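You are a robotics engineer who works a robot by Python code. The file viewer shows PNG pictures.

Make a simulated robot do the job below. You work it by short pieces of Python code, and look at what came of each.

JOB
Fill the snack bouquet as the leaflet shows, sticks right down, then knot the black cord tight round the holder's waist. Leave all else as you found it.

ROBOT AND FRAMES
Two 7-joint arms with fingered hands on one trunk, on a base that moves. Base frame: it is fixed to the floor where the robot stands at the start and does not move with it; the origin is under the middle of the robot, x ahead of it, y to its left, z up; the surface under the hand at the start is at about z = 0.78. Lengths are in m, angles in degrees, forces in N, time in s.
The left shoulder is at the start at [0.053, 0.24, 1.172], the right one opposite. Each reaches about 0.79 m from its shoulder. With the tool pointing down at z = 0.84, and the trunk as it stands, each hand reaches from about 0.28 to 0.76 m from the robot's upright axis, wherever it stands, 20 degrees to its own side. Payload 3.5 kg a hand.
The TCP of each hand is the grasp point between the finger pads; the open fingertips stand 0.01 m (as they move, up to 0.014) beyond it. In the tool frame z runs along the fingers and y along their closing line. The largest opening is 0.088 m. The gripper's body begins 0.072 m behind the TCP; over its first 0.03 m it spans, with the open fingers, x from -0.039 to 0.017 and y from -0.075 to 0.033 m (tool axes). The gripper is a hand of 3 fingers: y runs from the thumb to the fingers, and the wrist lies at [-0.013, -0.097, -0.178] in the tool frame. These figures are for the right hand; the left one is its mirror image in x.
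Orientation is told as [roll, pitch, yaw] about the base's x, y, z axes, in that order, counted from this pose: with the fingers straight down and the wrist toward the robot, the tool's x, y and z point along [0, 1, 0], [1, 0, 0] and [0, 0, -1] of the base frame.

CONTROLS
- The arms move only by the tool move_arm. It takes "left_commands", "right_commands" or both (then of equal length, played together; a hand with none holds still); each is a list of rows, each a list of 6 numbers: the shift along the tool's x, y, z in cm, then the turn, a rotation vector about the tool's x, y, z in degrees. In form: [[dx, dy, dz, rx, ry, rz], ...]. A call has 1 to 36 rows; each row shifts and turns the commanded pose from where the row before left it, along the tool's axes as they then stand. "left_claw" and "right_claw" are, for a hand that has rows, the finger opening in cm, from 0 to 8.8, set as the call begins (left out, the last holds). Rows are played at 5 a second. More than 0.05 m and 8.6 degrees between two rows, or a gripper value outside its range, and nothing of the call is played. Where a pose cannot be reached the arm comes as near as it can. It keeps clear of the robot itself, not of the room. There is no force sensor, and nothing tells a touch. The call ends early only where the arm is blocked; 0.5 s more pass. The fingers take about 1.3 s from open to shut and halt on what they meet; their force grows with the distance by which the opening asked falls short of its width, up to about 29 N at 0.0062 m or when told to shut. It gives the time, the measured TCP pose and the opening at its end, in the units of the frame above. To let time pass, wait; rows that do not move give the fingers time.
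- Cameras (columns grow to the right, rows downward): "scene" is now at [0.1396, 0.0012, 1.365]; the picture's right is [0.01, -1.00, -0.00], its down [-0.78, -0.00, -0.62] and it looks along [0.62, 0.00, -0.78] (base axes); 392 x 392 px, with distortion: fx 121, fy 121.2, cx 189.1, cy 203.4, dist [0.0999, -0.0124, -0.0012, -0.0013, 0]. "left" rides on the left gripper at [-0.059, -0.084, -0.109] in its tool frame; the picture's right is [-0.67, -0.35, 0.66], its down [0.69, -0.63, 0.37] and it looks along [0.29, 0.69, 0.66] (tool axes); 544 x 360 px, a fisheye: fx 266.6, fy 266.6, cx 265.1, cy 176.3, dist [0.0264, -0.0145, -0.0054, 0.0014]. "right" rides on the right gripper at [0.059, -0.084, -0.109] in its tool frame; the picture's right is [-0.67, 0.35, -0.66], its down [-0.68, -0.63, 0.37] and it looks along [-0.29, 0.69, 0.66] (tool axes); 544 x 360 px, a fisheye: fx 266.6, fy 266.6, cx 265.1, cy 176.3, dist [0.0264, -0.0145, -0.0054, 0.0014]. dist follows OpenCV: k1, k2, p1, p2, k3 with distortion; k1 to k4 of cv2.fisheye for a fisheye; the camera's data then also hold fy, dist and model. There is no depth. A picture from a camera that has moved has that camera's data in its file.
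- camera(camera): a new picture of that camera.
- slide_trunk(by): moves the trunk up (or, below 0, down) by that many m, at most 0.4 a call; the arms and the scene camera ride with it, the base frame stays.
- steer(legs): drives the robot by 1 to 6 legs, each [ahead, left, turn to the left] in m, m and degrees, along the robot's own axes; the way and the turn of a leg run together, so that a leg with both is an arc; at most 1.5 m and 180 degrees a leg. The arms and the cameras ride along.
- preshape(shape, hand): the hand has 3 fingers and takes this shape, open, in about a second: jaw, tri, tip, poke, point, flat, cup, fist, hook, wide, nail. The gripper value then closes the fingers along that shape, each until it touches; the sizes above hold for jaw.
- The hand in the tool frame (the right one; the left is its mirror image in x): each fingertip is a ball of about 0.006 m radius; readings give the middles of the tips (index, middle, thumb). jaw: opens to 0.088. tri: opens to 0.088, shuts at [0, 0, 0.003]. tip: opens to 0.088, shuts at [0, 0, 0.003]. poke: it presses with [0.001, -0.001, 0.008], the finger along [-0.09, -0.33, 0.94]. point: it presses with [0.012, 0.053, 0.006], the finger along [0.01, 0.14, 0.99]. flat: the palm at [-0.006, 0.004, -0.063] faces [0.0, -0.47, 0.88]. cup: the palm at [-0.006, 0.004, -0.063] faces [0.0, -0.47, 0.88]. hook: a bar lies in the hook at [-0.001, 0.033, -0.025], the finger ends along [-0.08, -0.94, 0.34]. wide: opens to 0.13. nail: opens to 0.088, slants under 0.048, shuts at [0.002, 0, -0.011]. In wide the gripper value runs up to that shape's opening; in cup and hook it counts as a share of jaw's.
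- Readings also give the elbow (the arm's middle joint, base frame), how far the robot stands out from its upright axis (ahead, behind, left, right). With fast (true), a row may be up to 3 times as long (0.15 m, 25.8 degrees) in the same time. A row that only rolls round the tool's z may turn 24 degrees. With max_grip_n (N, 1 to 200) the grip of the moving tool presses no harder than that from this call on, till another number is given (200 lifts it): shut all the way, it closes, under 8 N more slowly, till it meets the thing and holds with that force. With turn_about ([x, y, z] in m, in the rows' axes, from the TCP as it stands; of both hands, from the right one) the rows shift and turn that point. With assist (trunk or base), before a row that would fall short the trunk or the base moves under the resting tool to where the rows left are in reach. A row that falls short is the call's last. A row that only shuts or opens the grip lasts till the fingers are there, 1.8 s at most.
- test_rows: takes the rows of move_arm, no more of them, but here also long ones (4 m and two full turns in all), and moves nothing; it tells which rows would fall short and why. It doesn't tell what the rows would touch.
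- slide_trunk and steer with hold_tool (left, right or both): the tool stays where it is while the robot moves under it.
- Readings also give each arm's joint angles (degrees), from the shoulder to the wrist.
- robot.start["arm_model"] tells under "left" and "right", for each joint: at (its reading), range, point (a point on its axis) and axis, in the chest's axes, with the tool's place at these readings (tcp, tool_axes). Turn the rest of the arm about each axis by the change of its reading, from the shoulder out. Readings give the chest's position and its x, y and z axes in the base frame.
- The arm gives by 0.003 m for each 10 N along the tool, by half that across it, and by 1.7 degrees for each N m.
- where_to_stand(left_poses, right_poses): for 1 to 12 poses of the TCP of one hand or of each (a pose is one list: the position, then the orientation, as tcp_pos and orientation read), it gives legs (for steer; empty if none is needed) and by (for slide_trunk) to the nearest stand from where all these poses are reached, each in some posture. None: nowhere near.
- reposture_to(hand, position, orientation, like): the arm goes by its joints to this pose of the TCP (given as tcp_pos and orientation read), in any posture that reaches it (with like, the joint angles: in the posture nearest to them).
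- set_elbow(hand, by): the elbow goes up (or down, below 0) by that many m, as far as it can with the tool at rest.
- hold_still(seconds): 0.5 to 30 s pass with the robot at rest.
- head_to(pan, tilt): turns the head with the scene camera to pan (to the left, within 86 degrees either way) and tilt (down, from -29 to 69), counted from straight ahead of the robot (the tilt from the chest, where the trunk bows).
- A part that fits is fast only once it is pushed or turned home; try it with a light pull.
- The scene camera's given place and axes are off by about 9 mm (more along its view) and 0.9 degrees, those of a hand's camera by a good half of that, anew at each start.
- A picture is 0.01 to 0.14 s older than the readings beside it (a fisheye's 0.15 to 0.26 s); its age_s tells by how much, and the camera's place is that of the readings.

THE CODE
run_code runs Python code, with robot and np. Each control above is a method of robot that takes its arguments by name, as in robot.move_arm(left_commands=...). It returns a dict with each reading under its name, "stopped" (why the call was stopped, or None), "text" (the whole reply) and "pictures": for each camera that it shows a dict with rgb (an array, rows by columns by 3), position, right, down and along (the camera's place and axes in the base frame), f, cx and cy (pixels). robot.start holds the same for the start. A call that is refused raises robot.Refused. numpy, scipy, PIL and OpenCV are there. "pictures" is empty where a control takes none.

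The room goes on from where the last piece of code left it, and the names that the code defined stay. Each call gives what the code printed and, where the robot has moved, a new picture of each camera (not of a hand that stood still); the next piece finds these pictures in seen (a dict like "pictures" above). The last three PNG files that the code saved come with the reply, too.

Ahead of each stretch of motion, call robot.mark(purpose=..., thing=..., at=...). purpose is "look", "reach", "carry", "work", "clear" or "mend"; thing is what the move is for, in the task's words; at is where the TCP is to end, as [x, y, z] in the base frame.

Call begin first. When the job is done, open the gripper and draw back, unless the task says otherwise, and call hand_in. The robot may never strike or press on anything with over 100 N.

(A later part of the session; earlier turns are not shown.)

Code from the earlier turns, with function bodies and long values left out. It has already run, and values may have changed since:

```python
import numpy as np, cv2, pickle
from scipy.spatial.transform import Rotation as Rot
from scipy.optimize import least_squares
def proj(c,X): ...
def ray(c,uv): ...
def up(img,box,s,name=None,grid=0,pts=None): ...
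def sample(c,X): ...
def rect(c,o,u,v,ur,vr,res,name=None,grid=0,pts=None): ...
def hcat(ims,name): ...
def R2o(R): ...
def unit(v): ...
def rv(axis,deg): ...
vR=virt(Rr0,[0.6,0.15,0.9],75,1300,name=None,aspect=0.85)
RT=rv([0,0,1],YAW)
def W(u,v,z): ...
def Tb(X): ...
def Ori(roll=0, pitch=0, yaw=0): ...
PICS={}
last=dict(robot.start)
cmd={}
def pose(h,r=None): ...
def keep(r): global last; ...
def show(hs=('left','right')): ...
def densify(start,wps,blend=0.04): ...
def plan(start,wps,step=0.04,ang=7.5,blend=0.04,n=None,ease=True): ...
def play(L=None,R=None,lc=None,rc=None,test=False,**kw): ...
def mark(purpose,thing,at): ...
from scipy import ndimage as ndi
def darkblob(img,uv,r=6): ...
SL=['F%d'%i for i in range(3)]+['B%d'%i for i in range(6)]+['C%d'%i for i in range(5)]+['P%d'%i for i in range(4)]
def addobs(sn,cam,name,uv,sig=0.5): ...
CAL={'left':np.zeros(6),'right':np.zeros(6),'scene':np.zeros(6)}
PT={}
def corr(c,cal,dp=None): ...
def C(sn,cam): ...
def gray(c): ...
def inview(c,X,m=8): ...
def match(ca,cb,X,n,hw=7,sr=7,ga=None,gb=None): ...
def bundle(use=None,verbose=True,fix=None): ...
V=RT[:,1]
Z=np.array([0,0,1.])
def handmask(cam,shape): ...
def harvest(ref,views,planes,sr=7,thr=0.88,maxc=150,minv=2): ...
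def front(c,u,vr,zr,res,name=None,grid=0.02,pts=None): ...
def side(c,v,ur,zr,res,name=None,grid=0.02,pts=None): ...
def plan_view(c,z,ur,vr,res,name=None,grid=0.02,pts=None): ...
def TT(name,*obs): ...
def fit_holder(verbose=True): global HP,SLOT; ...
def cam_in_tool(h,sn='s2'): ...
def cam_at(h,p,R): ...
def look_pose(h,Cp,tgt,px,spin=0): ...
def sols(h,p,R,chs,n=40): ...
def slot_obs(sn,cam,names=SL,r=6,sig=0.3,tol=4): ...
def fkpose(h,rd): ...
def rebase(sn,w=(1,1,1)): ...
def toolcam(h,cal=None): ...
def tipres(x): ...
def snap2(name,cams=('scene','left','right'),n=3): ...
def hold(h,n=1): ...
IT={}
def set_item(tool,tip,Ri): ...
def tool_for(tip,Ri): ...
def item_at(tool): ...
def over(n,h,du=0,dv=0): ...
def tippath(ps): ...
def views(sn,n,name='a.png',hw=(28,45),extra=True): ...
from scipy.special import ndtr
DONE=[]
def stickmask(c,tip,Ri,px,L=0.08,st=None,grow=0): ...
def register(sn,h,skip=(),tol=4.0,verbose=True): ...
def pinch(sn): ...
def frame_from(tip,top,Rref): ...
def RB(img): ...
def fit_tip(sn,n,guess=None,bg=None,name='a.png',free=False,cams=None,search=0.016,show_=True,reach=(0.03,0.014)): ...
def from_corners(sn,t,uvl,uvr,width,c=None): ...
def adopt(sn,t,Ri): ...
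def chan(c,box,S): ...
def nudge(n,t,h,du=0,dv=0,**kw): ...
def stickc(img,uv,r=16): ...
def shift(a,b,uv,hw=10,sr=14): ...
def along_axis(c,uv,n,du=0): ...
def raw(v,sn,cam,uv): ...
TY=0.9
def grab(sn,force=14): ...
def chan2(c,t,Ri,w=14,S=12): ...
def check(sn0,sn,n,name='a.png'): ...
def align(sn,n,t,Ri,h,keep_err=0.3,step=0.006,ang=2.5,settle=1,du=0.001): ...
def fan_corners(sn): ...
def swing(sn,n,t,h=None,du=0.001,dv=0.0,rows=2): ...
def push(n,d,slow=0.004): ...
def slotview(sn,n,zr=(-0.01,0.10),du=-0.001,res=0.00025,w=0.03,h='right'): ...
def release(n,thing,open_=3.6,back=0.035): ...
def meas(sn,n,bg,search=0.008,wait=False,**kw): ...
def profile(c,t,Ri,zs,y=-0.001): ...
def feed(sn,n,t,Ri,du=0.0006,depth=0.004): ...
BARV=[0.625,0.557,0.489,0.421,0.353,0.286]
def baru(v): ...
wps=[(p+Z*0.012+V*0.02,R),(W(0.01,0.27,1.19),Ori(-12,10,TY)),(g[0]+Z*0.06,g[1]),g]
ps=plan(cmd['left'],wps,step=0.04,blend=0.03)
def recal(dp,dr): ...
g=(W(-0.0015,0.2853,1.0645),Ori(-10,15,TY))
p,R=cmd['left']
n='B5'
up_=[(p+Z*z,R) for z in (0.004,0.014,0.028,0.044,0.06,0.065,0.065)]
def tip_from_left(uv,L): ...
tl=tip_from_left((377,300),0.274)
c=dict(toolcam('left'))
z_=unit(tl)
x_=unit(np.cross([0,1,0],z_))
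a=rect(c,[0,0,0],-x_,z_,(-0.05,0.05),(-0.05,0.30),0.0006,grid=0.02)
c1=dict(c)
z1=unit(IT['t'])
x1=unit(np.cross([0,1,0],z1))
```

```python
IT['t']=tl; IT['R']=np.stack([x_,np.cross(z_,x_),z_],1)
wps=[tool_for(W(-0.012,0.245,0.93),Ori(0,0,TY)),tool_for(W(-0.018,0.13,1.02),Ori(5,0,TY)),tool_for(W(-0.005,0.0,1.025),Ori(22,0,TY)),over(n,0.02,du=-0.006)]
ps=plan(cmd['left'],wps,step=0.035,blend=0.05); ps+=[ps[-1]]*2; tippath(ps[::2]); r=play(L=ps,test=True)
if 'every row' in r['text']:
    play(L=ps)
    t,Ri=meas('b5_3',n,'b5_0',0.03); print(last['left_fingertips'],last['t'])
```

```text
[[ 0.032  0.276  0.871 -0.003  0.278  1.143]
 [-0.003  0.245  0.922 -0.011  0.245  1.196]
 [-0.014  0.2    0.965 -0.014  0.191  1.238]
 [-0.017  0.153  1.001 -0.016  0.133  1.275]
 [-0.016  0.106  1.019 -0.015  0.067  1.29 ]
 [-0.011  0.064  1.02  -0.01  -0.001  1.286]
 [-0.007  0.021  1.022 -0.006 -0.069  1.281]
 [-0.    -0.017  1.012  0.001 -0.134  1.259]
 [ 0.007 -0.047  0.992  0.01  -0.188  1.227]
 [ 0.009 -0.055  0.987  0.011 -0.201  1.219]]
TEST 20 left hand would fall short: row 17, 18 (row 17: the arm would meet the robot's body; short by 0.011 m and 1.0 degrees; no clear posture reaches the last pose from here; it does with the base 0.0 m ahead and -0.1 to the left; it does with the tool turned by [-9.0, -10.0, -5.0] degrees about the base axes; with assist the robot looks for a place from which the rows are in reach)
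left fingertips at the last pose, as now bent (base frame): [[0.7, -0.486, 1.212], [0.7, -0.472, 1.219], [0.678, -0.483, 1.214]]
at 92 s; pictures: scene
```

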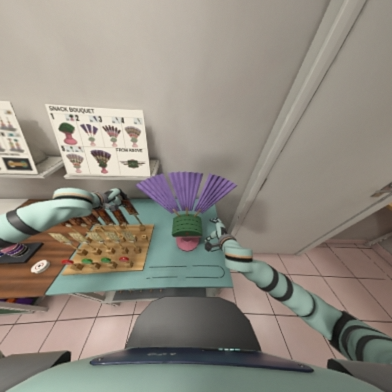

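```python
wps=[tool_for(W(-0.012,0.255,0.93),Ori(0,0,TY)),tool_for(W(-0.018,0.19,1.02),Ori(2,0,TY))]
play(L=plan(cmd['left'],wps,step=0.035,blend=0.05))
b0=np.array(last['robot x, y, heading'])
r=keep(robot.steer(legs=[[0,-0.06,0]],hold_tool='right')); print(r['stopped'],last['robot x, y, heading'],Tb([*last['robot x, y, heading'][:2],0]))
b1=np.array(last['robot x, y, heading']); Q=rv([0,0,1],b1[2]-b0[2]); p,R=cmd['left']
cmd['left']=(Q@(p-np.r_[b0[:2],0])+np.r_[b1[:2],0],Q@R); print('cmd-meas',(cmd['left'][0]-pose('left')[0])*1000); show()
wps=[tool_for(W(-0.005,0.0,1.025),Ori(22,0,TY)),over(n,0.02,du=-0.006)]
ps=plan(cmd['left'],wps,step=0.035,blend=0.05); ps+=[ps[-1]]*2; r=play(L=ps+[over(n,0),over(n,-0.025),over(n,-0.045)],test=True)
s=snap2('b5_bg')
```

```text
left rows 8 err mm [ 0.6 -0.9 -1.3] deg [0.05 0.04 0.31] gap 0.009
None [0.186, -0.4072, 6.0] [-0.4797 -0.0692  0.    ]
cmd-meas [0.7481 4.3245 0.8331]
left uvz [-0.0176  0.1215  1.293 ] rpy(table) [-7.3 -5.7  0.9] gap 0.0086 q [70.2, 70.6, -40.9, 121.9, 99.2, -102.7, 99.7] elb [-0.26  0.39  1.36]
right uvz [-0.0863 -0.0901  1.0421] rpy(table) [ 33.9 -15.9 -20.1] gap 0.0875 q [15.4, 19.6, -50.8, 124.8, 4.6, -90.6, 114.5] elb [-0.37 -0.39  1.05]
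t 95.9 stopped None
TEST 17 every row is in reach
left fingertips at the last pose, as now bent (base frame): [[0.699, -0.455, 1.158], [0.698, -0.443, 1.165], [0.678, -0.454, 1.159]]
at 96 s; pictures: scene, left
```

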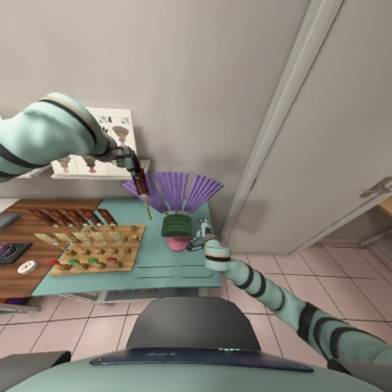

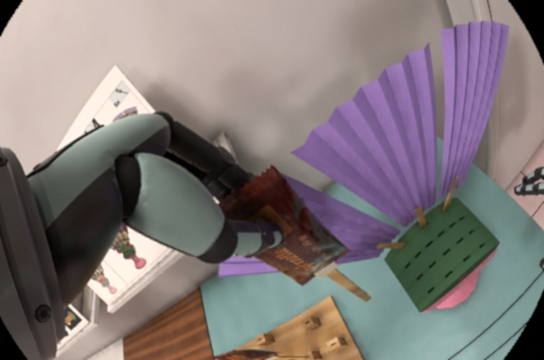

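```python
def find_tip_left(sn,r=22):
    """end of the stick in the left picture, near where it is expected"""
    c=dict(toolcam('left')); img=PICS[sn]['left']['rgb']; t0=IT['t']; Ri=IT['R']; uv=proj(c,t0); k=16
    yy,xx=np.mgrid[-k:k+1,-k:k+1]; px=np.stack([xx.ravel(),yy.ravel()],1)+uv
    al=ndtr(stickmask(c,t0,Ri,px)/1.3).reshape(xx.shape); near=(stickmask(c,t0,Ri,px,L=0.04)>-3.5).reshape(xx.shape)
    a=np.clip(RB(img)/45,0,1); w=cv2.getRectSubPix(a.astype(np.float32),(2*(k+r)+1,)*2,(float(uv[0]),float(uv[1])))
    m=cv2.matchTemplate(w,al.astype(np.float32),cv2.TM_SQDIFF,mask=near.astype(np.float32)); j,i=np.unravel_index(np.argmin(m),m.shape)
    return uv+[i-r,j-r],m.min()/near.sum()
def update_from_left(sn):
    uv,q=find_tip_left(sn); tl=tip_from_left(uv,np.linalg.norm(IT['t'])); print('tip px',uv.round(1),'misfit',round(float(q),3),'pitch %.1f roll %.1f'%(np.degrees(np.arcsin(-tl[1]/np.linalg.norm(tl))),np.degrees(np.arctan2(tl[0],tl[2]))))
    if q<0.05:
        IT['R']=Rot.align_vectors([tl],[IT['t']])[0].as_matrix()@IT['R']; IT['t']=tl
update_from_left('b5_bg'); cmd['left']=PICS['b5_bg']['left']['tool']
wps=[tool_for(W(-0.005,0.0,1.025),Ori(22,0,TY)),over(n,0.018,du=-0.004)]
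ps=plan(cmd['left'],wps,step=0.035,blend=0.05); ps+=[ps[-1]]*2
play(L=ps)
t,Ri=meas('b5_3',n,'b5_bg',0.025); print(last['left_fingertips'],last['t'])
```

```text
tip px [367. 298.] misfit 0.02 pitch 3.6 roll 11.4
left rows 14 err mm [-1.3  1.  -0.3] deg [ 0.25  0.03 -0.23] gap 0.0088
  reg left 8 shift px [-0.2  1.1] rms 0.1
  reg right 12 shift px [-0.1 -0.2] rms 0.14
  tip: left -12.7  back -7.4  above 17.2 mm | rot [ 0.2 -2.8  0.1] | len 274.2 rms [np.float64(0.05), np.float64(0.06)]
[[-0.0057, 0.0074, 0.0029], [0.0094, 0.0109, 0.0033], [0.0008, -0.0116, 0.0014]] 99.9
at 100 s; pictures: scene, left, a.png
```

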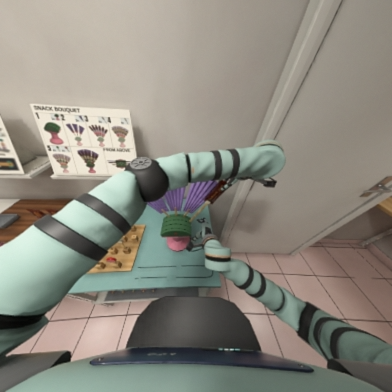

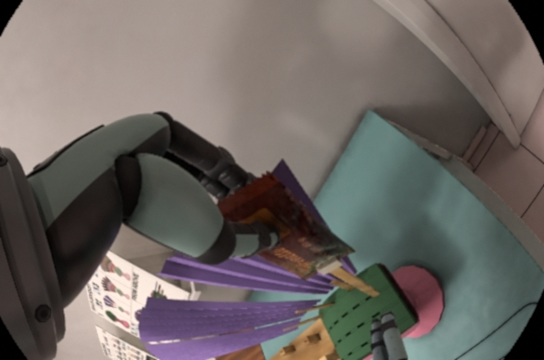

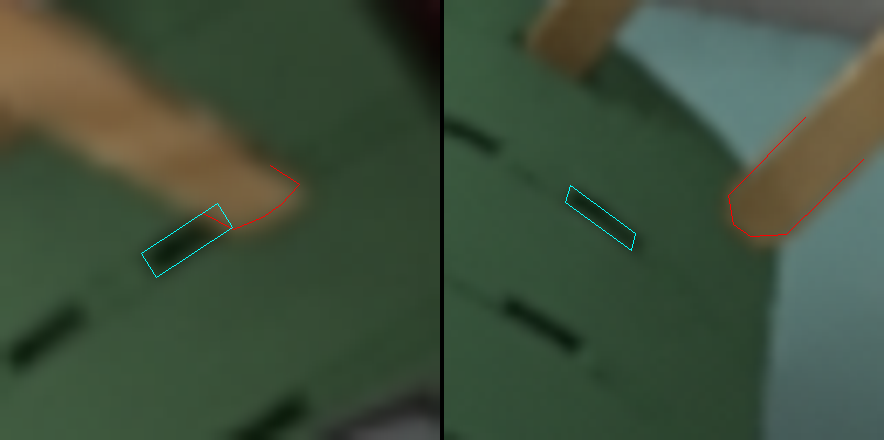

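```python
def endview(sn,t,Ri,hgt,name=None,w=0.04):
    c=IT['cs']['left']; return rect(c,t-Ri[:,2]*hgt,-Ri[:,0],Ri[:,1],(-w,w),(w*0.6,-w*0.6),0.0002,name,grid=0.01)
def wrap_twist(sn,t,Ri,hgt=0.174,half=0.0235,kind='bar',c=None):
    c=c or IT['cs']['left']; res=0.0004; xs=np.arange(-0.034,0.034,res); ys=np.arange(-0.018,0.018,res)
    X=t-Ri[:,2]*hgt+xs[None,:,None]*Ri[:,0]+ys[:,None,None]*Ri[:,1]; f=sample(c,X).astype(float)
    m=np.clip((f[...,0]-np.maximum(f[...,1],f[...,2])*0.5-np.minimum(f[...,1],f[...,2])*0.5+2)/14,0,1)*(f[...,2]<f[...,0]-2) if kind=='bar' else None
    best=None; use=(abs(xs)>0.0125)&(abs(xs)<half-0.004)
    for a in np.arange(-25,25.1,0.5):
        for y0 in np.arange(-0.005,0.005,0.0004):
            d=ys[:,None]-(y0+xs[None,use]*np.tan(np.radians(a))); w=np.sign(d)*(abs(d)<0.004)*np.minimum(1,abs(d)/0.001)
            sc=(w*m[:,use]).sum()
            if best is None or sc>best[0]: best=(sc,a,y0)
    return best[1],best[2]
print(wrap_twist('b5_3',t,Ri)); hcat([endview('b5_3',t,Ri,0.174),up(PICS['b5_3']['left']['rgb'],(200,150,400,310),3,grid=20)],'a.png')
```

```text
(np.float64(3.0), np.float64(0.00020000000000000226))
at 100 s; pictures: a.png
```

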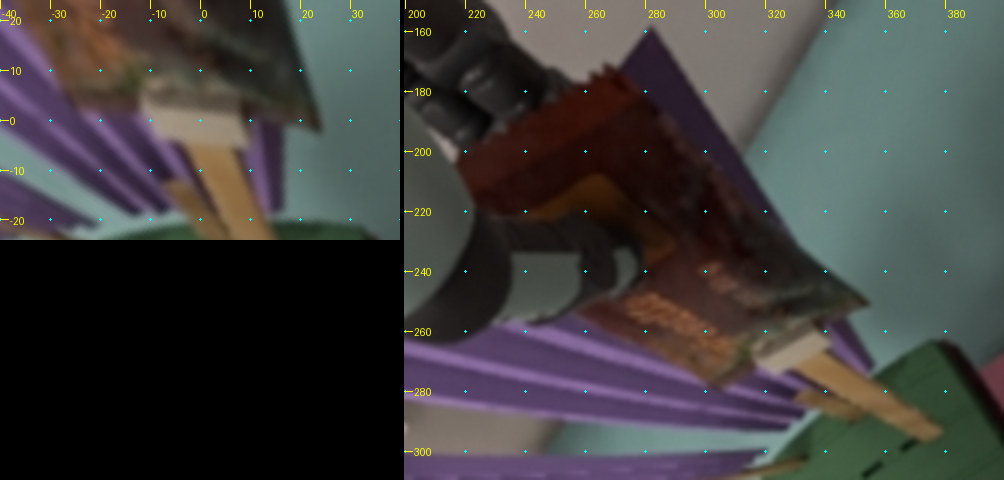

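```python
def wrap_twist(sn,t,Ri,hgt=0.174,half=0.0235,c=None):
    c=c or IT['cs']['left']; res=0.0004; xs=np.arange(-0.034,0.034,res); ys=np.arange(-0.018,0.018,res)
    X=t-Ri[:,2]*hgt+xs[None,:,None]*Ri[:,0]+ys[:,None,None]*Ri[:,1]; f=np.log(sample(c,X).astype(float)+12)
    f=np.concatenate([f.mean(2,keepdims=True)*0.6,(f-f.mean(2,keepdims=True))*2],2)
    gy=ndi.gaussian_filter(f,(1.5,1.5,0),order=(1,0,0)); best=None
    for a in np.arange(-25,25.1,0.5):
        for y0 in np.arange(-0.003,0.003,0.0003):
            sc=1
            for s in(-1,1):
                j=np.nonzero((s*xs>0.0125)&(s*xs<half-0.002))[0]; i=np.round((y0+xs[j]*np.tan(np.radians(a))-ys[0])/res).astype(int)
                sc*=np.linalg.norm(gy[i,j].mean(0))
            if best is None or sc>best[0]: best=(sc,a,y0)
    return best[1],round(best[2]*1000,1)
tw=wrap_twist('b5_3',t,Ri); print(tw)
def over(n,h,du=0,dv=0):
    e,Rs,a=SLOT[n]; return tool_for(e-Rs[:,2]*h+Rs[:,1]*du+Rs[:,0]*dv,Rs@rv([1,0,0],IT.get('lean',0)))
IT['lean']=-0.6
def align(sn,n,t,Ri,h,step=0.006,ang=2.0,settle=2,du=0.0006,dv=0):
    tool=PICS[sn]['left']['tool']; set_item(tool,t,Ri); true=cmd['left']; tgt=over(n,h,du,dv)
    # the same move, told from the commanded pose
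    Q=tgt[1]@tool[1].T; goal=(true[0]+tgt[0]-tool[0],Q@true[1])
    ps=plan(true,[goal],step=step,ang=ang,ease=False); play(L=ps+[ps[-1]]*settle)
print('lean check: TCP u',Tb(over(n,0)[0]), Tb(tool_for(SLOT[n][0],SLOT[n][1])[0]))
align('b5_3',n,t,Ri@rv([0,0,1],5.5),0.004)
t,Ri=meas('b5_4',n,'b5_bg',0.012); print(last['left_fingertips'],last['t'],wrap_twist('b5_4',t,Ri))
```

```text
(np.float64(3.5), np.float64(0.6))
lean check: TCP u [ 0.0144 -0.1898  1.202 ] [ 0.0173 -0.1898  1.202 ]
left rows 6 err mm [ 0.6 -0.7  0.3] deg [ 0.22 -0.1   0.16] gap 0.0082
  reg left 9 shift px [ 0.3 -0.3] rms 0.1
  reg right 12 shift px [-0.1 -0.2] rms 0.16
  tip: left -5.9  back 1.0  above 5.1 mm | rot [-0.3 -1.  -0.3] | len 274.7 rms [np.float64(0.05), np.float64(0.12)]
[[-0.0048, 0.0078, 0.0029], [0.0092, 0.0094, 0.0027], [0.0008, -0.0116, 0.0014]] 101.5 (np.float64(-3.0), np.float64(0.3))
at 102 s; pictures: scene, left, a.png
```

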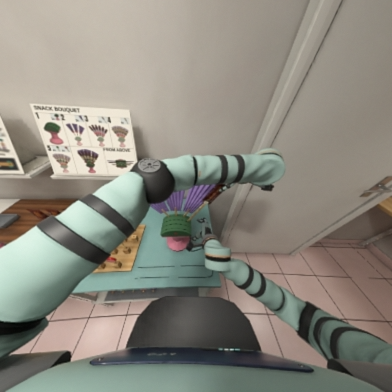

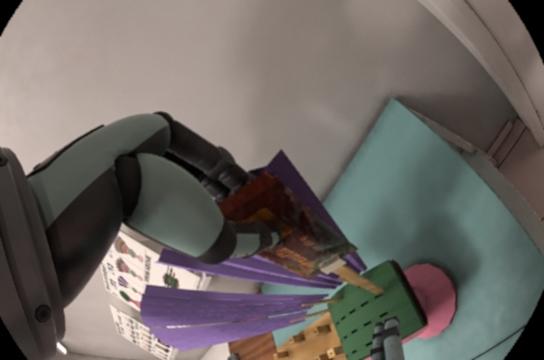

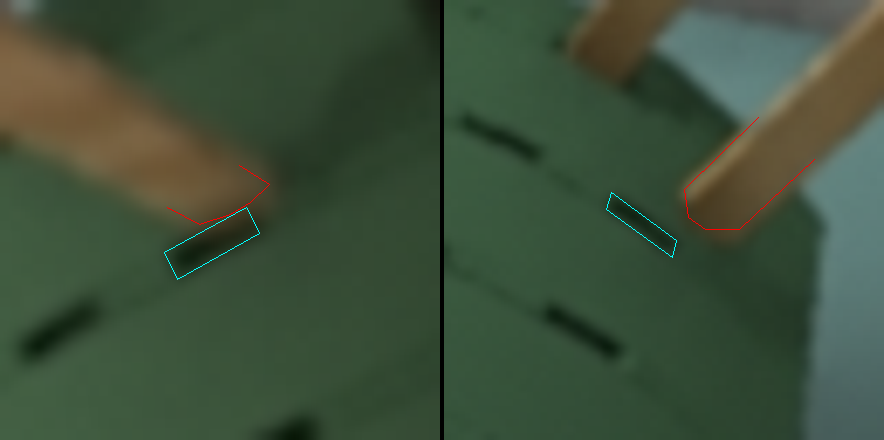

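```python
def tippx(t): return proj(IT['cs']['left'],t).round(1)
print(tippx(t))
def trim(sn,n,t,Ri,h,du=0.0006,dv=0.0,settle=2):
    set_item(PICS[sn]['left']['tool'],t,Ri); q=swing(sn,n,t,h,du=du,dv=dv,rows=1)[-1]; play(L=[q]*(1+settle))
trim('b5_4',n,t,Ri,0.003,dv=0.003)
t,Ri=meas('b5_5',n,'b5_bg',0.008); print(tippx(t),last['left_fingertips'],last['t'],wrap_twist('b5_5',t,Ri))
```

```text
[380.4 292.4]
left rows 3 err mm [-0.1 -0.8 -0.4] deg [-0.14 -0.22 -0.01] gap 0.0082
  reg left 9 shift px [ 0.1 -0.3] rms 0.12
  reg right 12 shift px [-0.  -1.2] rms 0.19
  tip: left 0.0  back -0.2  above 2.1 mm | rot [-0.2  0.3 -0.2] | len 275.2 rms [np.float64(0.05), np.float64(0.12)]
[381.2 292.4] [[-0.0048, 0.0078, 0.0029], [0.0092, 0.0094, 0.0027], [0.0008, -0.0116, 0.0014]] 102.3 (np.float64(-4.5), np.float64(0.3))
at 102 s; pictures: scene, a.png
```

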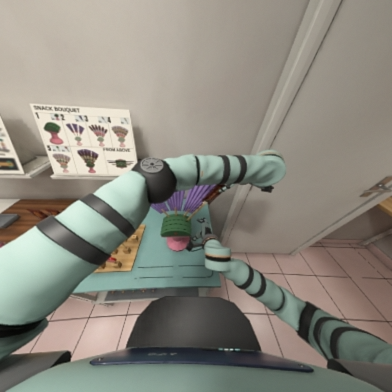

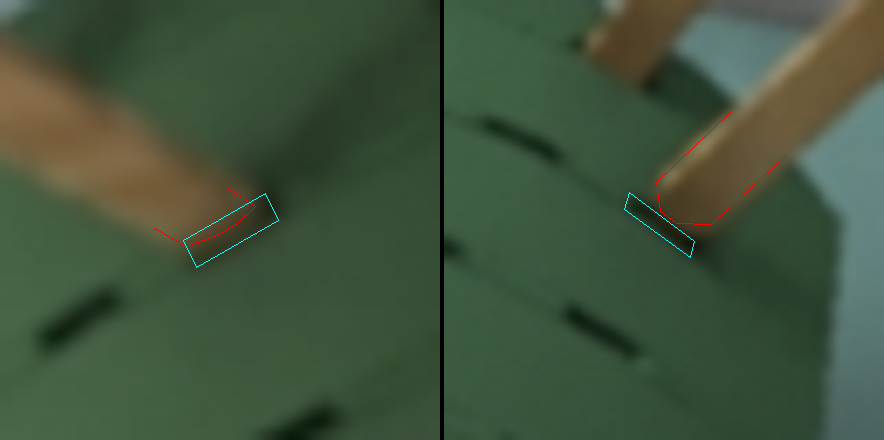

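```python
def feed(sn,n,t,Ri,du=0.0005,dv=0.0,depth=0.004):
    set_item(PICS[sn]['left']['tool'],t,Ri); e,Rs,a=SLOT[n]; ax=Rs[:,2]; h=(e-t)@ax
    p,R=swing(sn,n,t,None,du=du,dv=dv,rows=1)[-1]
    rows=[(p+ax*max(0,h-0.002),R),(p+ax*h,R),(p+ax*(h+depth),R)]
    if h>0.004: rows=[(p+ax*(h-0.002)/2,R)]+rows
    play(L=rows); IT['depth']=depth
IT['probe']=((1.08,-0.022),(0.62,0))
feed('b5_5',n,t,Ri,dv=0.0015); check('b5_5','b5_6',n)
```

```text
left rows 3 err mm [ 0.2 -1.   1.2] deg [0.23 0.04 0.15] gap 0.0083
slip px [[-4.8, -5.0, 0.8], [0.7, -0.5, 0.9]] [[-0.005, 0.0079, 0.0028], [0.0092, 0.0094, 0.0027], [0.0009, -0.0128, 0.0024]]
at 103 s; pictures: scene, left, a.png
```

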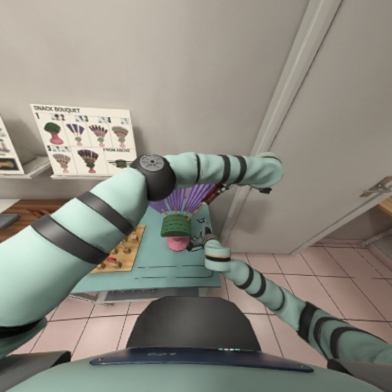

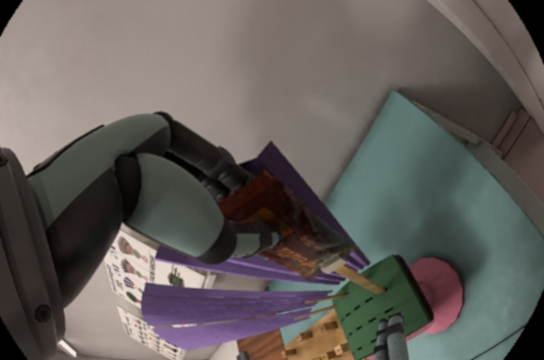

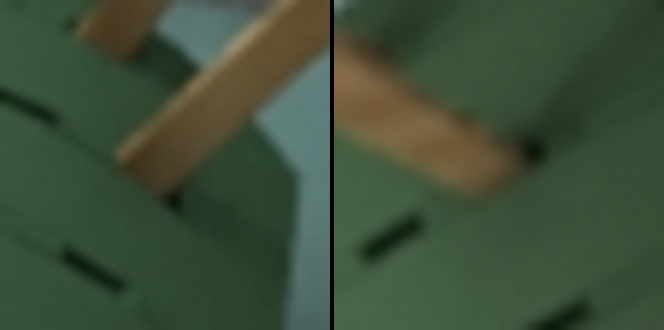

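```python
ax=SLOT[n][1][:,2]; mark('work','first wafer bar, stick right down',cmd['left'][0]+ax*0.04)
push(n,0.022)
s=snap2('b5_7',n=2); print(last['left_fingertips'])
def fanshift(a,b): return [shift(PICS[a]['right'],PICS[b]['right'],uv).round(1).tolist() for uv in ((226,124),(150,93),(118,246))]
print(fanshift('b5_6','b5_7'))
hcat([up(PICS[k]['left']['rgb'],(150,100,420,340),2.5) for k in ('b5_6','b5_7')],'a.png')
up(s['right']['rgb'],(0,0,544,360),2,'b.png')
```

```text
left rows 3 err mm [-1.5 -0.2  0.1] deg [ 0.14 -0.07  0.14] gap 0.0082
[[-0.0049, 0.0079, 0.0033], [0.0092, 0.0094, 0.0027], [0.0009, -0.0128, 0.0024]]
[[-0.1, 0.8, 1.0], [0.9, 1.4, 1.0], [2.2, 1.2, 0.8]]
at 104 s; pictures: scene, left, a.png, b.png
```

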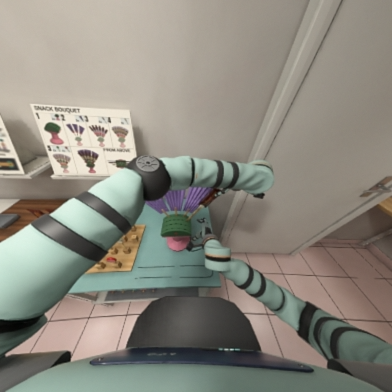

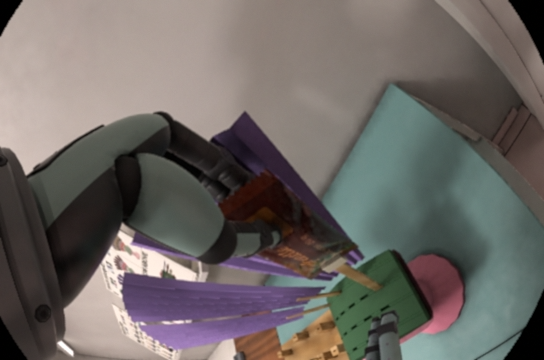

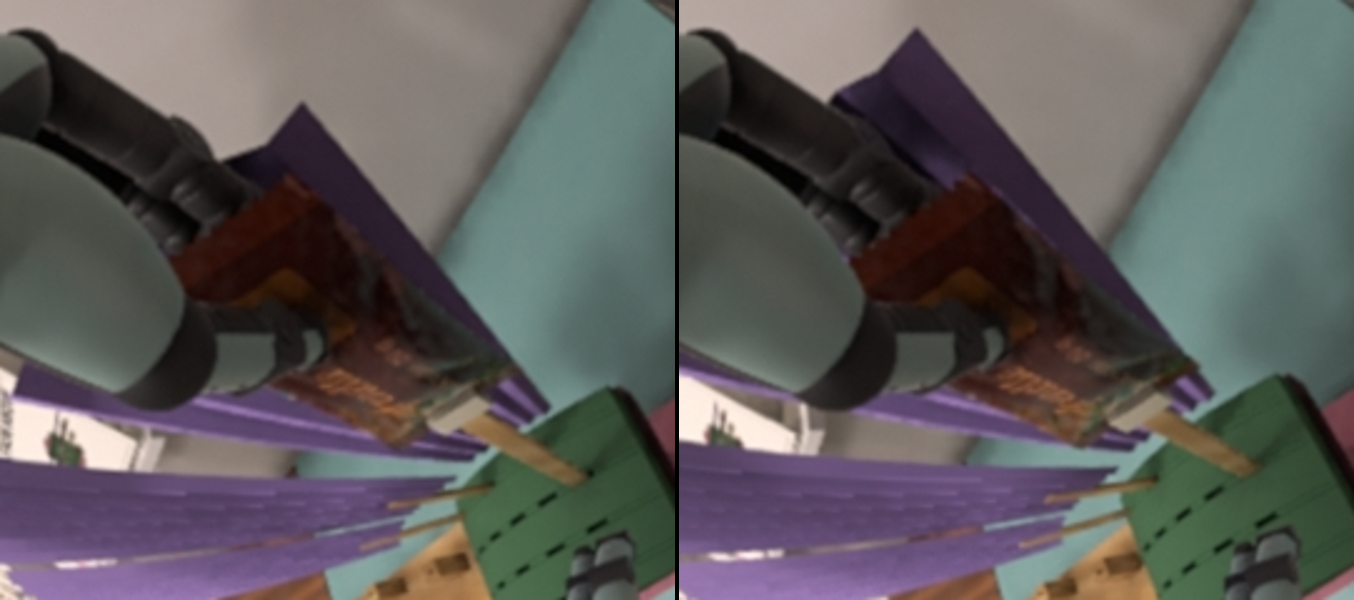

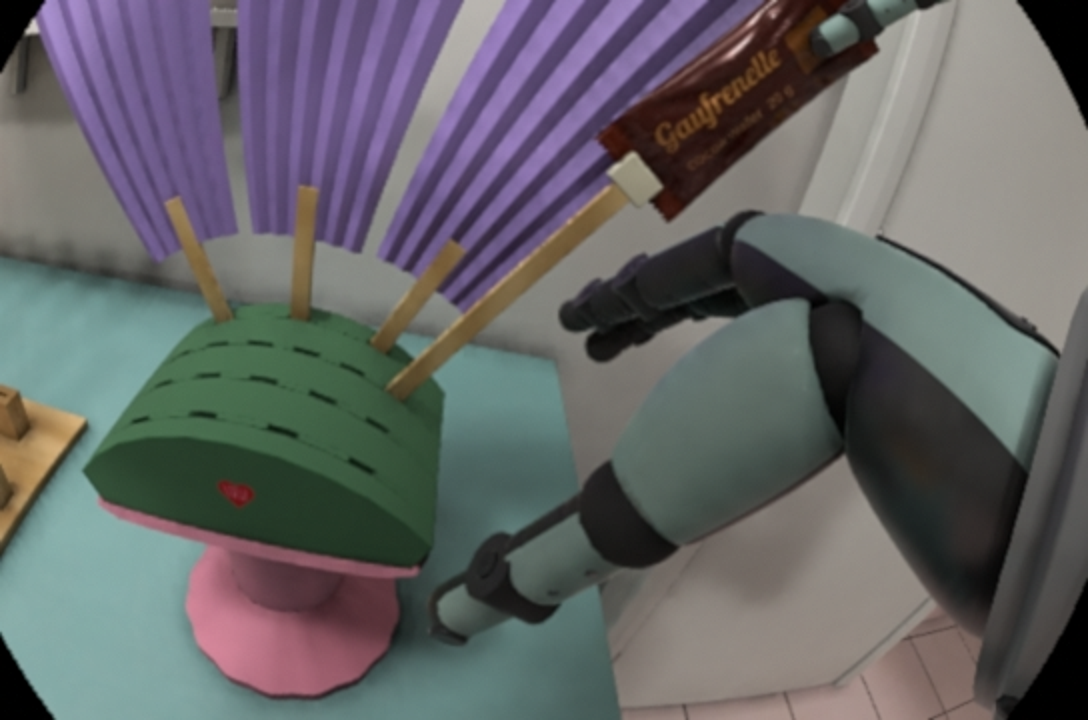

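```python
def push(n,d,pitch=0,test=False,du=0,slow=0.004):
    e,Rs,a=SLOT[n]; ax=Rs[:,2]; p,R=cmd['left']; k=max(2,int(np.ceil((d-slow)/0.009)),int(np.ceil(pitch/4))+1)
    rows=[]
    for i in range(1,k+2):
        x=(d-slow)*i/k if i<=k else d; f=min(1,i/max(1,min(k-1,3)))
        rows.append((p+ax*x+Rs[:,1]*du*f,R@rv([1,0,0],-pitch*f)))
    return play(L=rows,test=test)
print(R2o(RT.T@cmd['left'][1]),R2o(RT.T@cmd['left'][1]@rv([1,0,0],-12)))
r=push(n,0.020,12,test=True)
if 'every row' in r['text']:
    push(n,0.020,12)
    s=snap2('b5_8',n=2); print(last['left_fingertips'],fanshift('b5_6','b5_8'))
    hcat([up(PICS['b5_8']['left']['rgb'],(150,80,420,340),2.2),slotview('b5_8',n,(-0.01,0.16),res=0.0003)],'a.png')
```

```text
[25.6624 -6.8254  3.0812] [ 26.8148 -17.5972  -2.3391]
TEST 5 every row is in reach
left fingertips at the last pose, as now bent (base frame): [[0.699, -0.45, 1.162], [0.698, -0.439, 1.168], [0.679, -0.449, 1.159]]
left rows 5 err mm [-2.9 -3.2  3.1] deg [-0.01  0.1  -0.07] gap 0.0078
[[-0.0055, 0.01, 0.0046], [0.0089, 0.0119, 0.0043], [0.0002, -0.0104, 0.0017]] [[-1.1, -0.0, 1.0], [-0.6, 1.5, 0.9], [1.1, 0.7, 0.9]]
at 106 s; pictures: scene, left, a.png
```

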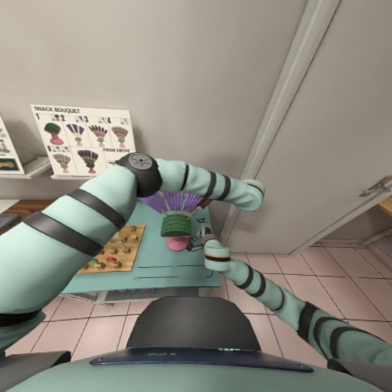

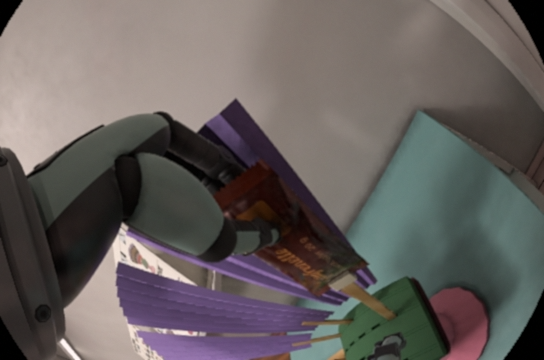

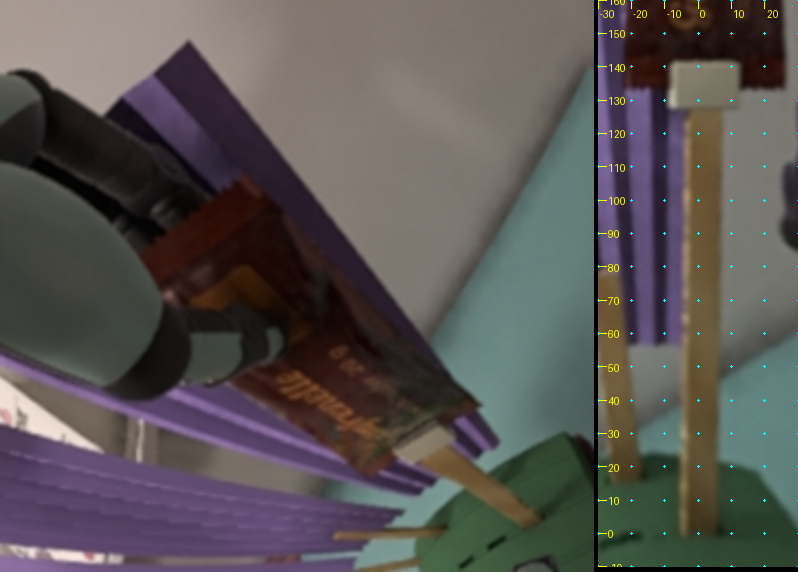

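```python
lib8=r'''
def locate_holder(sn,skip=(),cams=('left','right'),tol=6):
    cs={h:corr(PICS[sn][h],CAL[h]) for h in cams}; ob={}
    for h,c in cs.items():
        X=[];UV=[]
        for k in SL:
            if k in DONE or k in skip: continue
            e,Rs,a=SLOT[k]
            if not inview(c,e,13) or unit(c['position']-e)@(-Rs[:,2])<0.3: continue
            uv=proj(c,e); b=darkblob(c['rgb'],uv,8 if h=='right' else 6)
            if b is None or b[1]<0.35 or np.linalg.norm(b[0]-uv)>tol: continue
            X.append(e);UV.append(b[0])
        if len(X)>=2: ob[h]=(np.array(X),np.array(UV))
    c0=W(HP[0],HP[1],0)
    def mv(X,x): return (X-c0)@rv([0,0,1],x[2]).T+c0+RT@np.array([x[0],x[1],0])/1000
    sg=np.r_[[np.radians(0.1)]*3,[0.0005]*3]
    def f(x): return np.concatenate([np.r_[((proj(corr(cs[h],x[3+6*i:9+6*i]*sg),mv(ob[h][0],x))-ob[h][1])/0.35).ravel(),x[3+6*i:9+6*i]] for i,h in enumerate(ob)]+[x[:3]/[2,2,1.5]])
    s=least_squares(f,np.zeros(3+6*len(ob)),loss='soft_l1'); x=s.x
    for k in SL: PT[k]=mv(PT[k],x)
    fit_holder(False); print('holder moved (mm,mm,deg)',x[:3].round(2),{h:len(v[0]) for h,v in ob.items()},'now',(HP[:2]*1000).round(1),HP[3].round(2))
def release(n,thing,open_=2.0,back=0.045,fwd=0.0):
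    DONE.append(n); Rs=SLOT[n][1]; ax=Rs[:,2]; p,R=cmd['left']
    mark('clear',thing,p-ax*back); ds=[0.003,0.005,0.018,0.036]+([back] if back>0.04 else [])
    play(L=[(p-ax*d-Rs[:,1]*fwd*(d>0.03),R) for d in ds],lc=open_)
    return cmd['left']
def reach(g,thing,via,lc=3.0,above=0.06):
    mark('reach',thing,g[0]); ps=plan(cmd['left'],list(via)+[(g[0]+Z*above,g[1]),g],step=0.045,blend=0.04)
    return play(L=ps+[ps[-1]],lc=lc)
'''
open('lib8.py','w').write(lib8); exec(lib8)
p,R=release('B5','first wafer bar')
v=BARV[4]; g=(W(baru(v),v,1.066),Ori(-4,4,TY))
reach(g,'second wafer bar',[(W(-0.02,-0.17,1.24),Ori(20,12,TY)),(W(-0.03,0.0,1.29),Ori(5,8,TY)),(W(-0.025,0.25,1.22),Ori(-4,4,TY))])
s=snap2('b4_0'); show(('left',)); locate_holder('b4_0')
c=C('b4_0','left'); hcat([up(c['rgb'],(180,100,460,360),2,grid=20,pts=[proj(c,W(baru(v),v+d,1.093)) for d in(-0.0235,0,0.0235)]),up(s['right']['rgb'],(20,0,460,300),1.7)],'a.png')
```

```text
left rows 5 err mm [0.5 0.  1.9] deg [ 0.08 -0.01  0.16] gap 0.0209
left rows 18 err mm [-0.6  0.1  0.1] deg [ 0.11 -0.01 -0.07] gap 0.0297
left uvz [-0.0029  0.3531  1.0661] rpy(table) [-3.9 -4.   1.1] gap 0.0297 q [48.4, 91.7, -69.0, 103.5, 71.8, -33.9, 54.9] elb [-0.37  0.45  1.36]
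t 110.8 stopped None
holder moved (mm,mm,deg) [ 0.14 -0.15  0.93] {'right': 12} now [ 0.3 11.6] 1.83
at 111 s; pictures: scene, right, left, a.png
```

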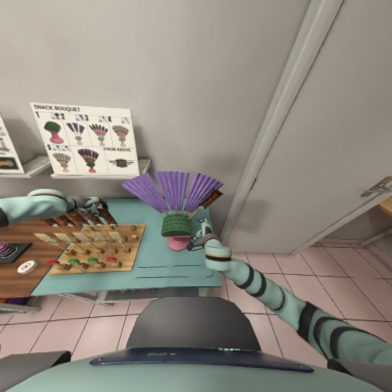

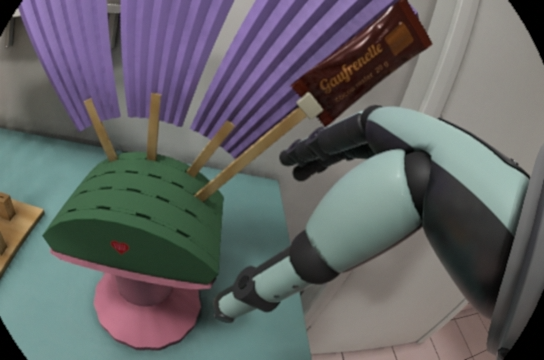

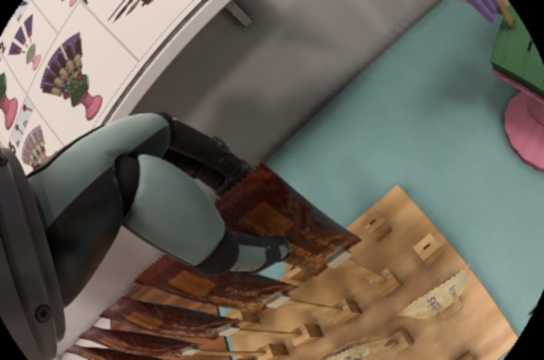

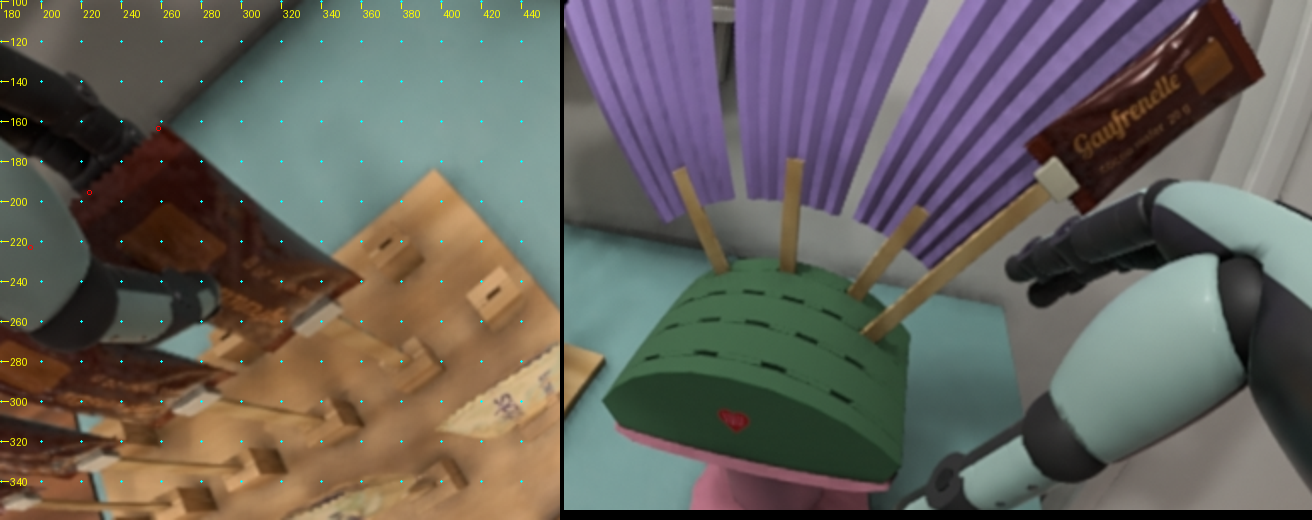

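```python
def carry(n,thing,tip0,force,via,hover=0.016,du=-0.004,slip=0.002,pitch_after=None):
    play(L=hold('left'),lc=0,max_grip_n=force); print('tips',last['left_fingertips'])
    p,R=cmd['left']; set_item(cmd['left'],tip0-Z*slip,Ori(0,0,TY))
    if pitch_after is not None:
        cur=np.degrees(np.arcsin(-IT['t'][1]/np.linalg.norm(IT['t']))); Q=rv([1,0,0],pitch_after-cur); IT['t']=Q@IT['t']; IT['R']=Q@IT['R']
    mark('carry',thing,over(n,-0.04)[0])
    up_=[(p+Z*z,R) for z in (0.004,0.014,0.028,0.046)]
    wps=[(p+Z*0.075,R)]+[tool_for(W(*q[:3]),Ori(q[3],0,TY)) for q in via]+[over(n,hover,du=du)]
    ps=plan(up_[-1],wps,step=0.038,blend=0.05); ps=up_+ps+[ps[-1]]*2
    return play(L=ps)
def report(sn,t,Ri,hgt=0.174,half=0.0235):
    tw=wrap_twist(sn,t,Ri,hgt,half); print('px',tippx(t),'twist',tw,last['left_fingertips'],last['t']); return Ri@rv([0,0,1],tw[0])
n='B4'
carry(n,'second wafer bar',W(baru(v),v,0.794),14,[(-0.015,0.25,0.97,2),(-0.02,0.12,1.025,6),(-0.008,0.01,1.025,15)],pitch_after=3)
t,Ri=meas('b4_1',n,'b4_0',0.025); Rt=report('b4_1',t,Ri)
```

```text
left rows 1 err mm [ 0.4 -1.3  0.8] deg [ 0.21 -0.11 -0.06] gap 0.0065
tips [[-0.0041, 0.0076, 0.0035], [0.0092, 0.0084, 0.003], [-0.0005, -0.014, 0.0022]]
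left rows 23 err mm [-2.9 -1.5  1.2] deg [-0.11 -0.03 -0.34] gap 0.0049
  reg left 13 shift px [-0.5  0.8] rms 0.13
  reg right 11 shift px [0.2 0.6] rms 0.17
  tip: left -15.3  back -19.8  above 14.9 mm | rot [ 1.4 -2.9  0.3] | len 276.5 rms [np.float64(0.05), np.float64(0.17)]
px [400.  284.5] twist (np.float64(2.5), np.float64(0.9)) [[-0.0072, 0.0058, 0.0044], [0.0092, 0.0084, 0.003], [-0.0009, -0.0136, 0.0023]] 118.4
at 118 s; pictures: scene, left, a.png
```

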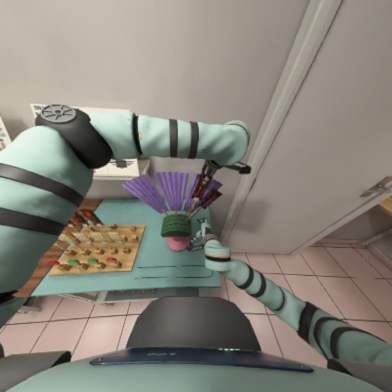

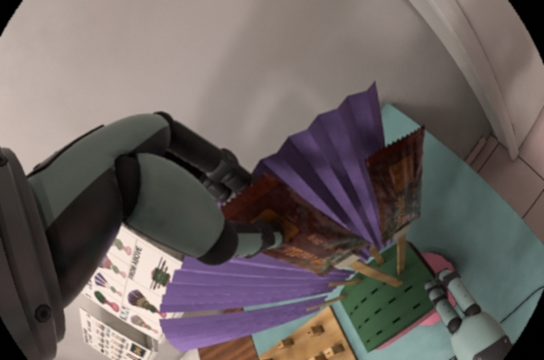

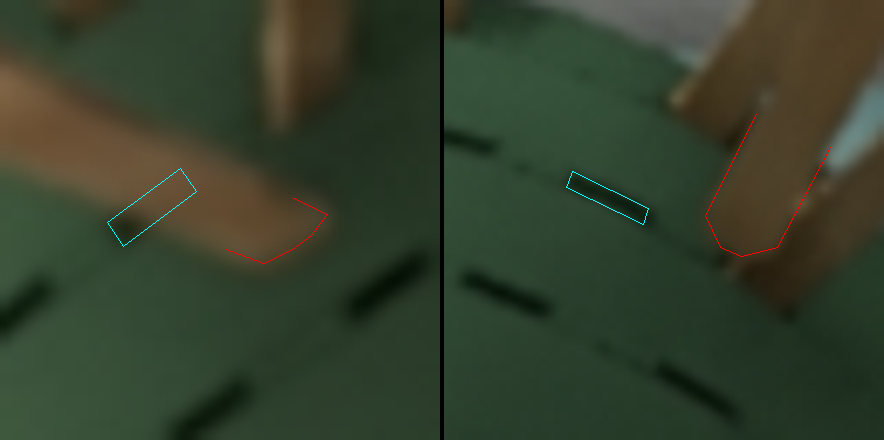

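```python
IT['lean']=-0.3
align('b4_1',n,t,Rt,0.004,dv=0.002,step=0.008)
t,Ri=meas('b4_2',n,'b4_0',0.012); Rt=report('b4_2',t,Ri)
```

```text
left rows 5 err mm [-1.9 -0.7  2.1] deg [ 0.11 -0.06 -0.04] gap 0.0046
  reg left 11 shift px [0.2 0.1] rms 0.14
  reg right 11 shift px [0.4 0.6] rms 0.16
  tip: left 16.0  back -6.3  above 4.8 mm | rot [ 1.3  2.7 -0.2] | len 277.0 rms [np.float64(0.05), np.float64(0.08)]
px [396.3 293.3] twist (np.float64(-11.5), np.float64(0.9)) [[-0.0072, 0.0058, 0.0044], [0.0087, 0.0063, 0.0033], [-0.0026, -0.0131, 0.0016]] 119.7
at 120 s; pictures: scene, left, a.png
```

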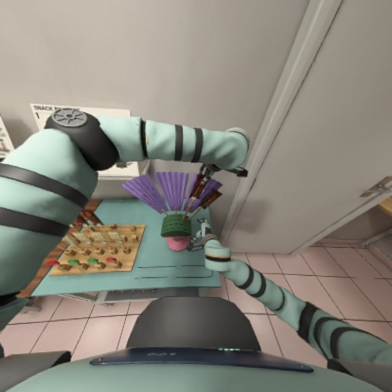

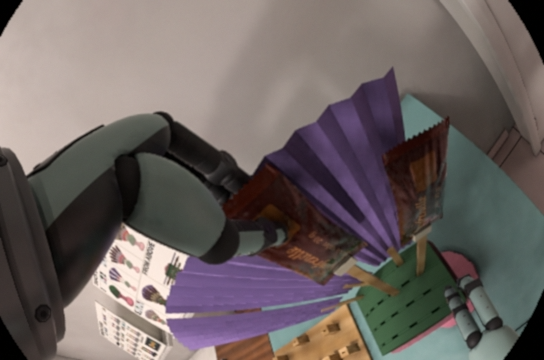

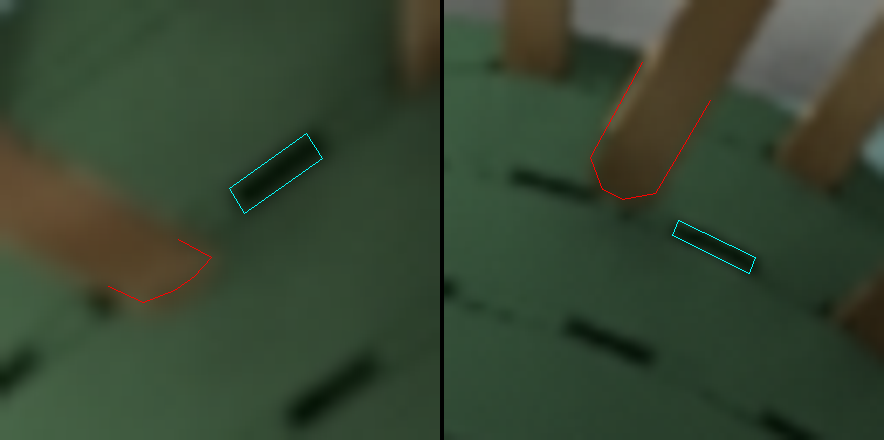

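```python
set_item(PICS['b4_2']['left']['tool'],t,Ri); q=swing('b4_2',n,t,0.007,du=0,dv=0.006,rows=1)[-1]
play(L=[q]*4,max_grip_n=6)
t,Ri=meas('b4_3',n,'b4_0',0.018); Rt=report('b4_3',t,Ri)
```

```text
left rows 4 err mm [-3.  -1.8  2. ] deg [ 0.   -0.07 -0.08] gap 0.0075
  reg left 12 shift px [0.3 0.1] rms 0.1
  reg right 11 shift px [0.2 0.5] rms 0.2
  tip: left -15.0  back 4.0  above 6.9 mm | rot [-0.8 -3.6 -0.2] | len 277.2 rms [np.float64(0.08), np.float64(0.1)]
px [407.1 282.6] twist (np.float64(-3.5), np.float64(0.9)) [[-0.0049, 0.0067, 0.0036], [0.0097, 0.0085, 0.0034], [-0.0004, -0.0142, 0.002]] 121.0
at 121 s; pictures: scene, a.png
```

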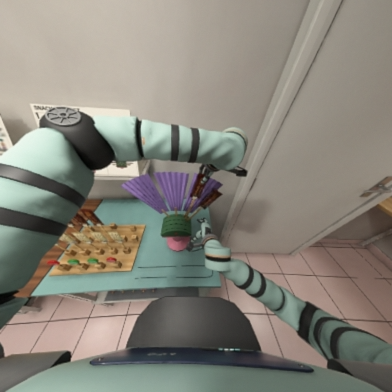

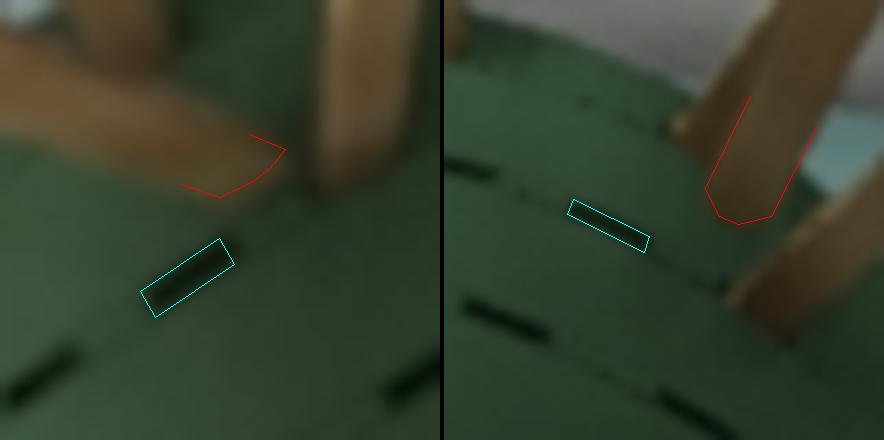

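```python
align('b4_3',n,t,Rt,0.0035,dv=0.0025,step=0.008)
t,Ri=meas('b4_4',n,'b4_0',0.016); Rt=report('b4_4',t,Ri)
```

```text
left rows 5 err mm [-0.5 -0.9  0.5] deg [ 0.04  0.03 -0.02] gap 0.0065
  reg left 12 shift px [ 1.4 -0. ] rms 0.07
  reg right 11 shift px [0.5 0.6] rms 0.25
  tip: left 10.8  back 1.9  above 3.4 mm | rot [-0.4  1.8 -0. ] | len 276.2 rms [np.float64(0.04), np.float64(0.04)]
px [403.1 285.5] twist (np.float64(-0.5), np.float64(0.9)) [[-0.0049, 0.0067, 0.0036], [0.0097, 0.0085, 0.0034], [0.0003, -0.0146, 0.0033]] 122.4
at 122 s; pictures: scene, left, a.png
```

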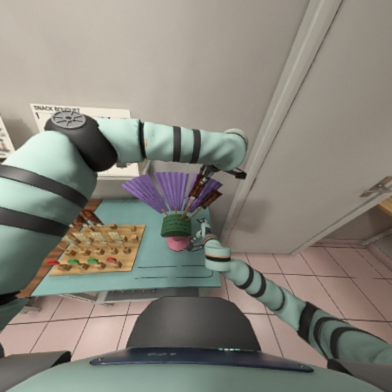

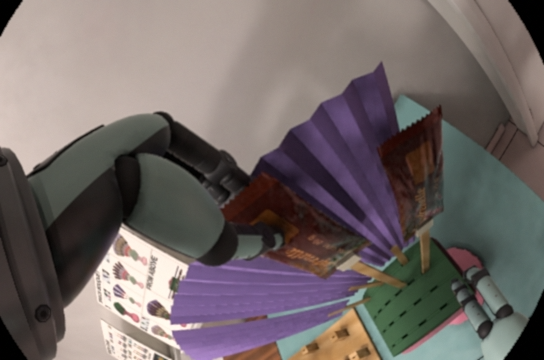

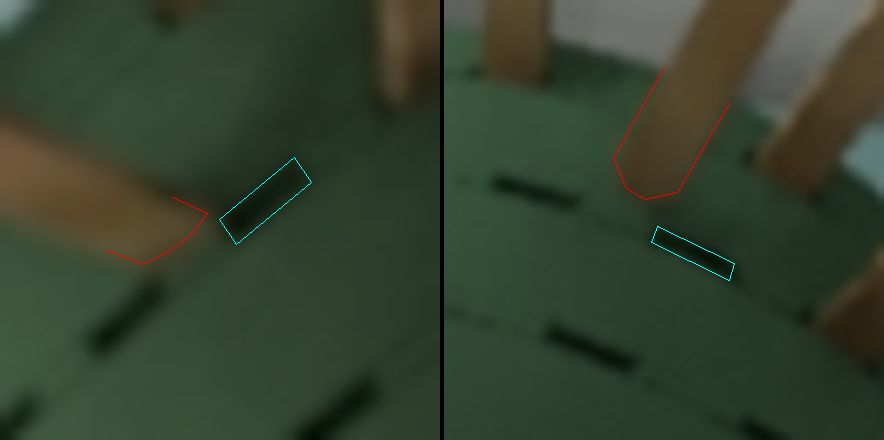

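```python
trim('b4_4',n,t,Ri,0.0028,dv=0.001)
t,Ri=meas('b4_5',n,'b4_0',0.014); Rt=report('b4_5',t,Ri)
```

```text
left rows 3 err mm [-0.5 -0.3  1.4] deg [ 0.18 -0.21 -0.1 ] gap 0.0064
  reg left 12 shift px [ 0.7 -0.1] rms 0.08
  reg right 11 shift px [0.8 0.6] rms 0.17
  tip: left 2.2  back 1.2  above 1.6 mm | rot [-0.3 -0.3 -0. ] | len 277.9 rms [np.float64(0.04), np.float64(0.04)]
px [402.9 285.6] twist (np.float64(-0.5), np.float64(1.5)) [[-0.0049, 0.0067, 0.0036], [0.0097, 0.0085, 0.0034], [0.0003, -0.0146, 0.0033]] 123.2
at 123 s; pictures: scene, a.png
```

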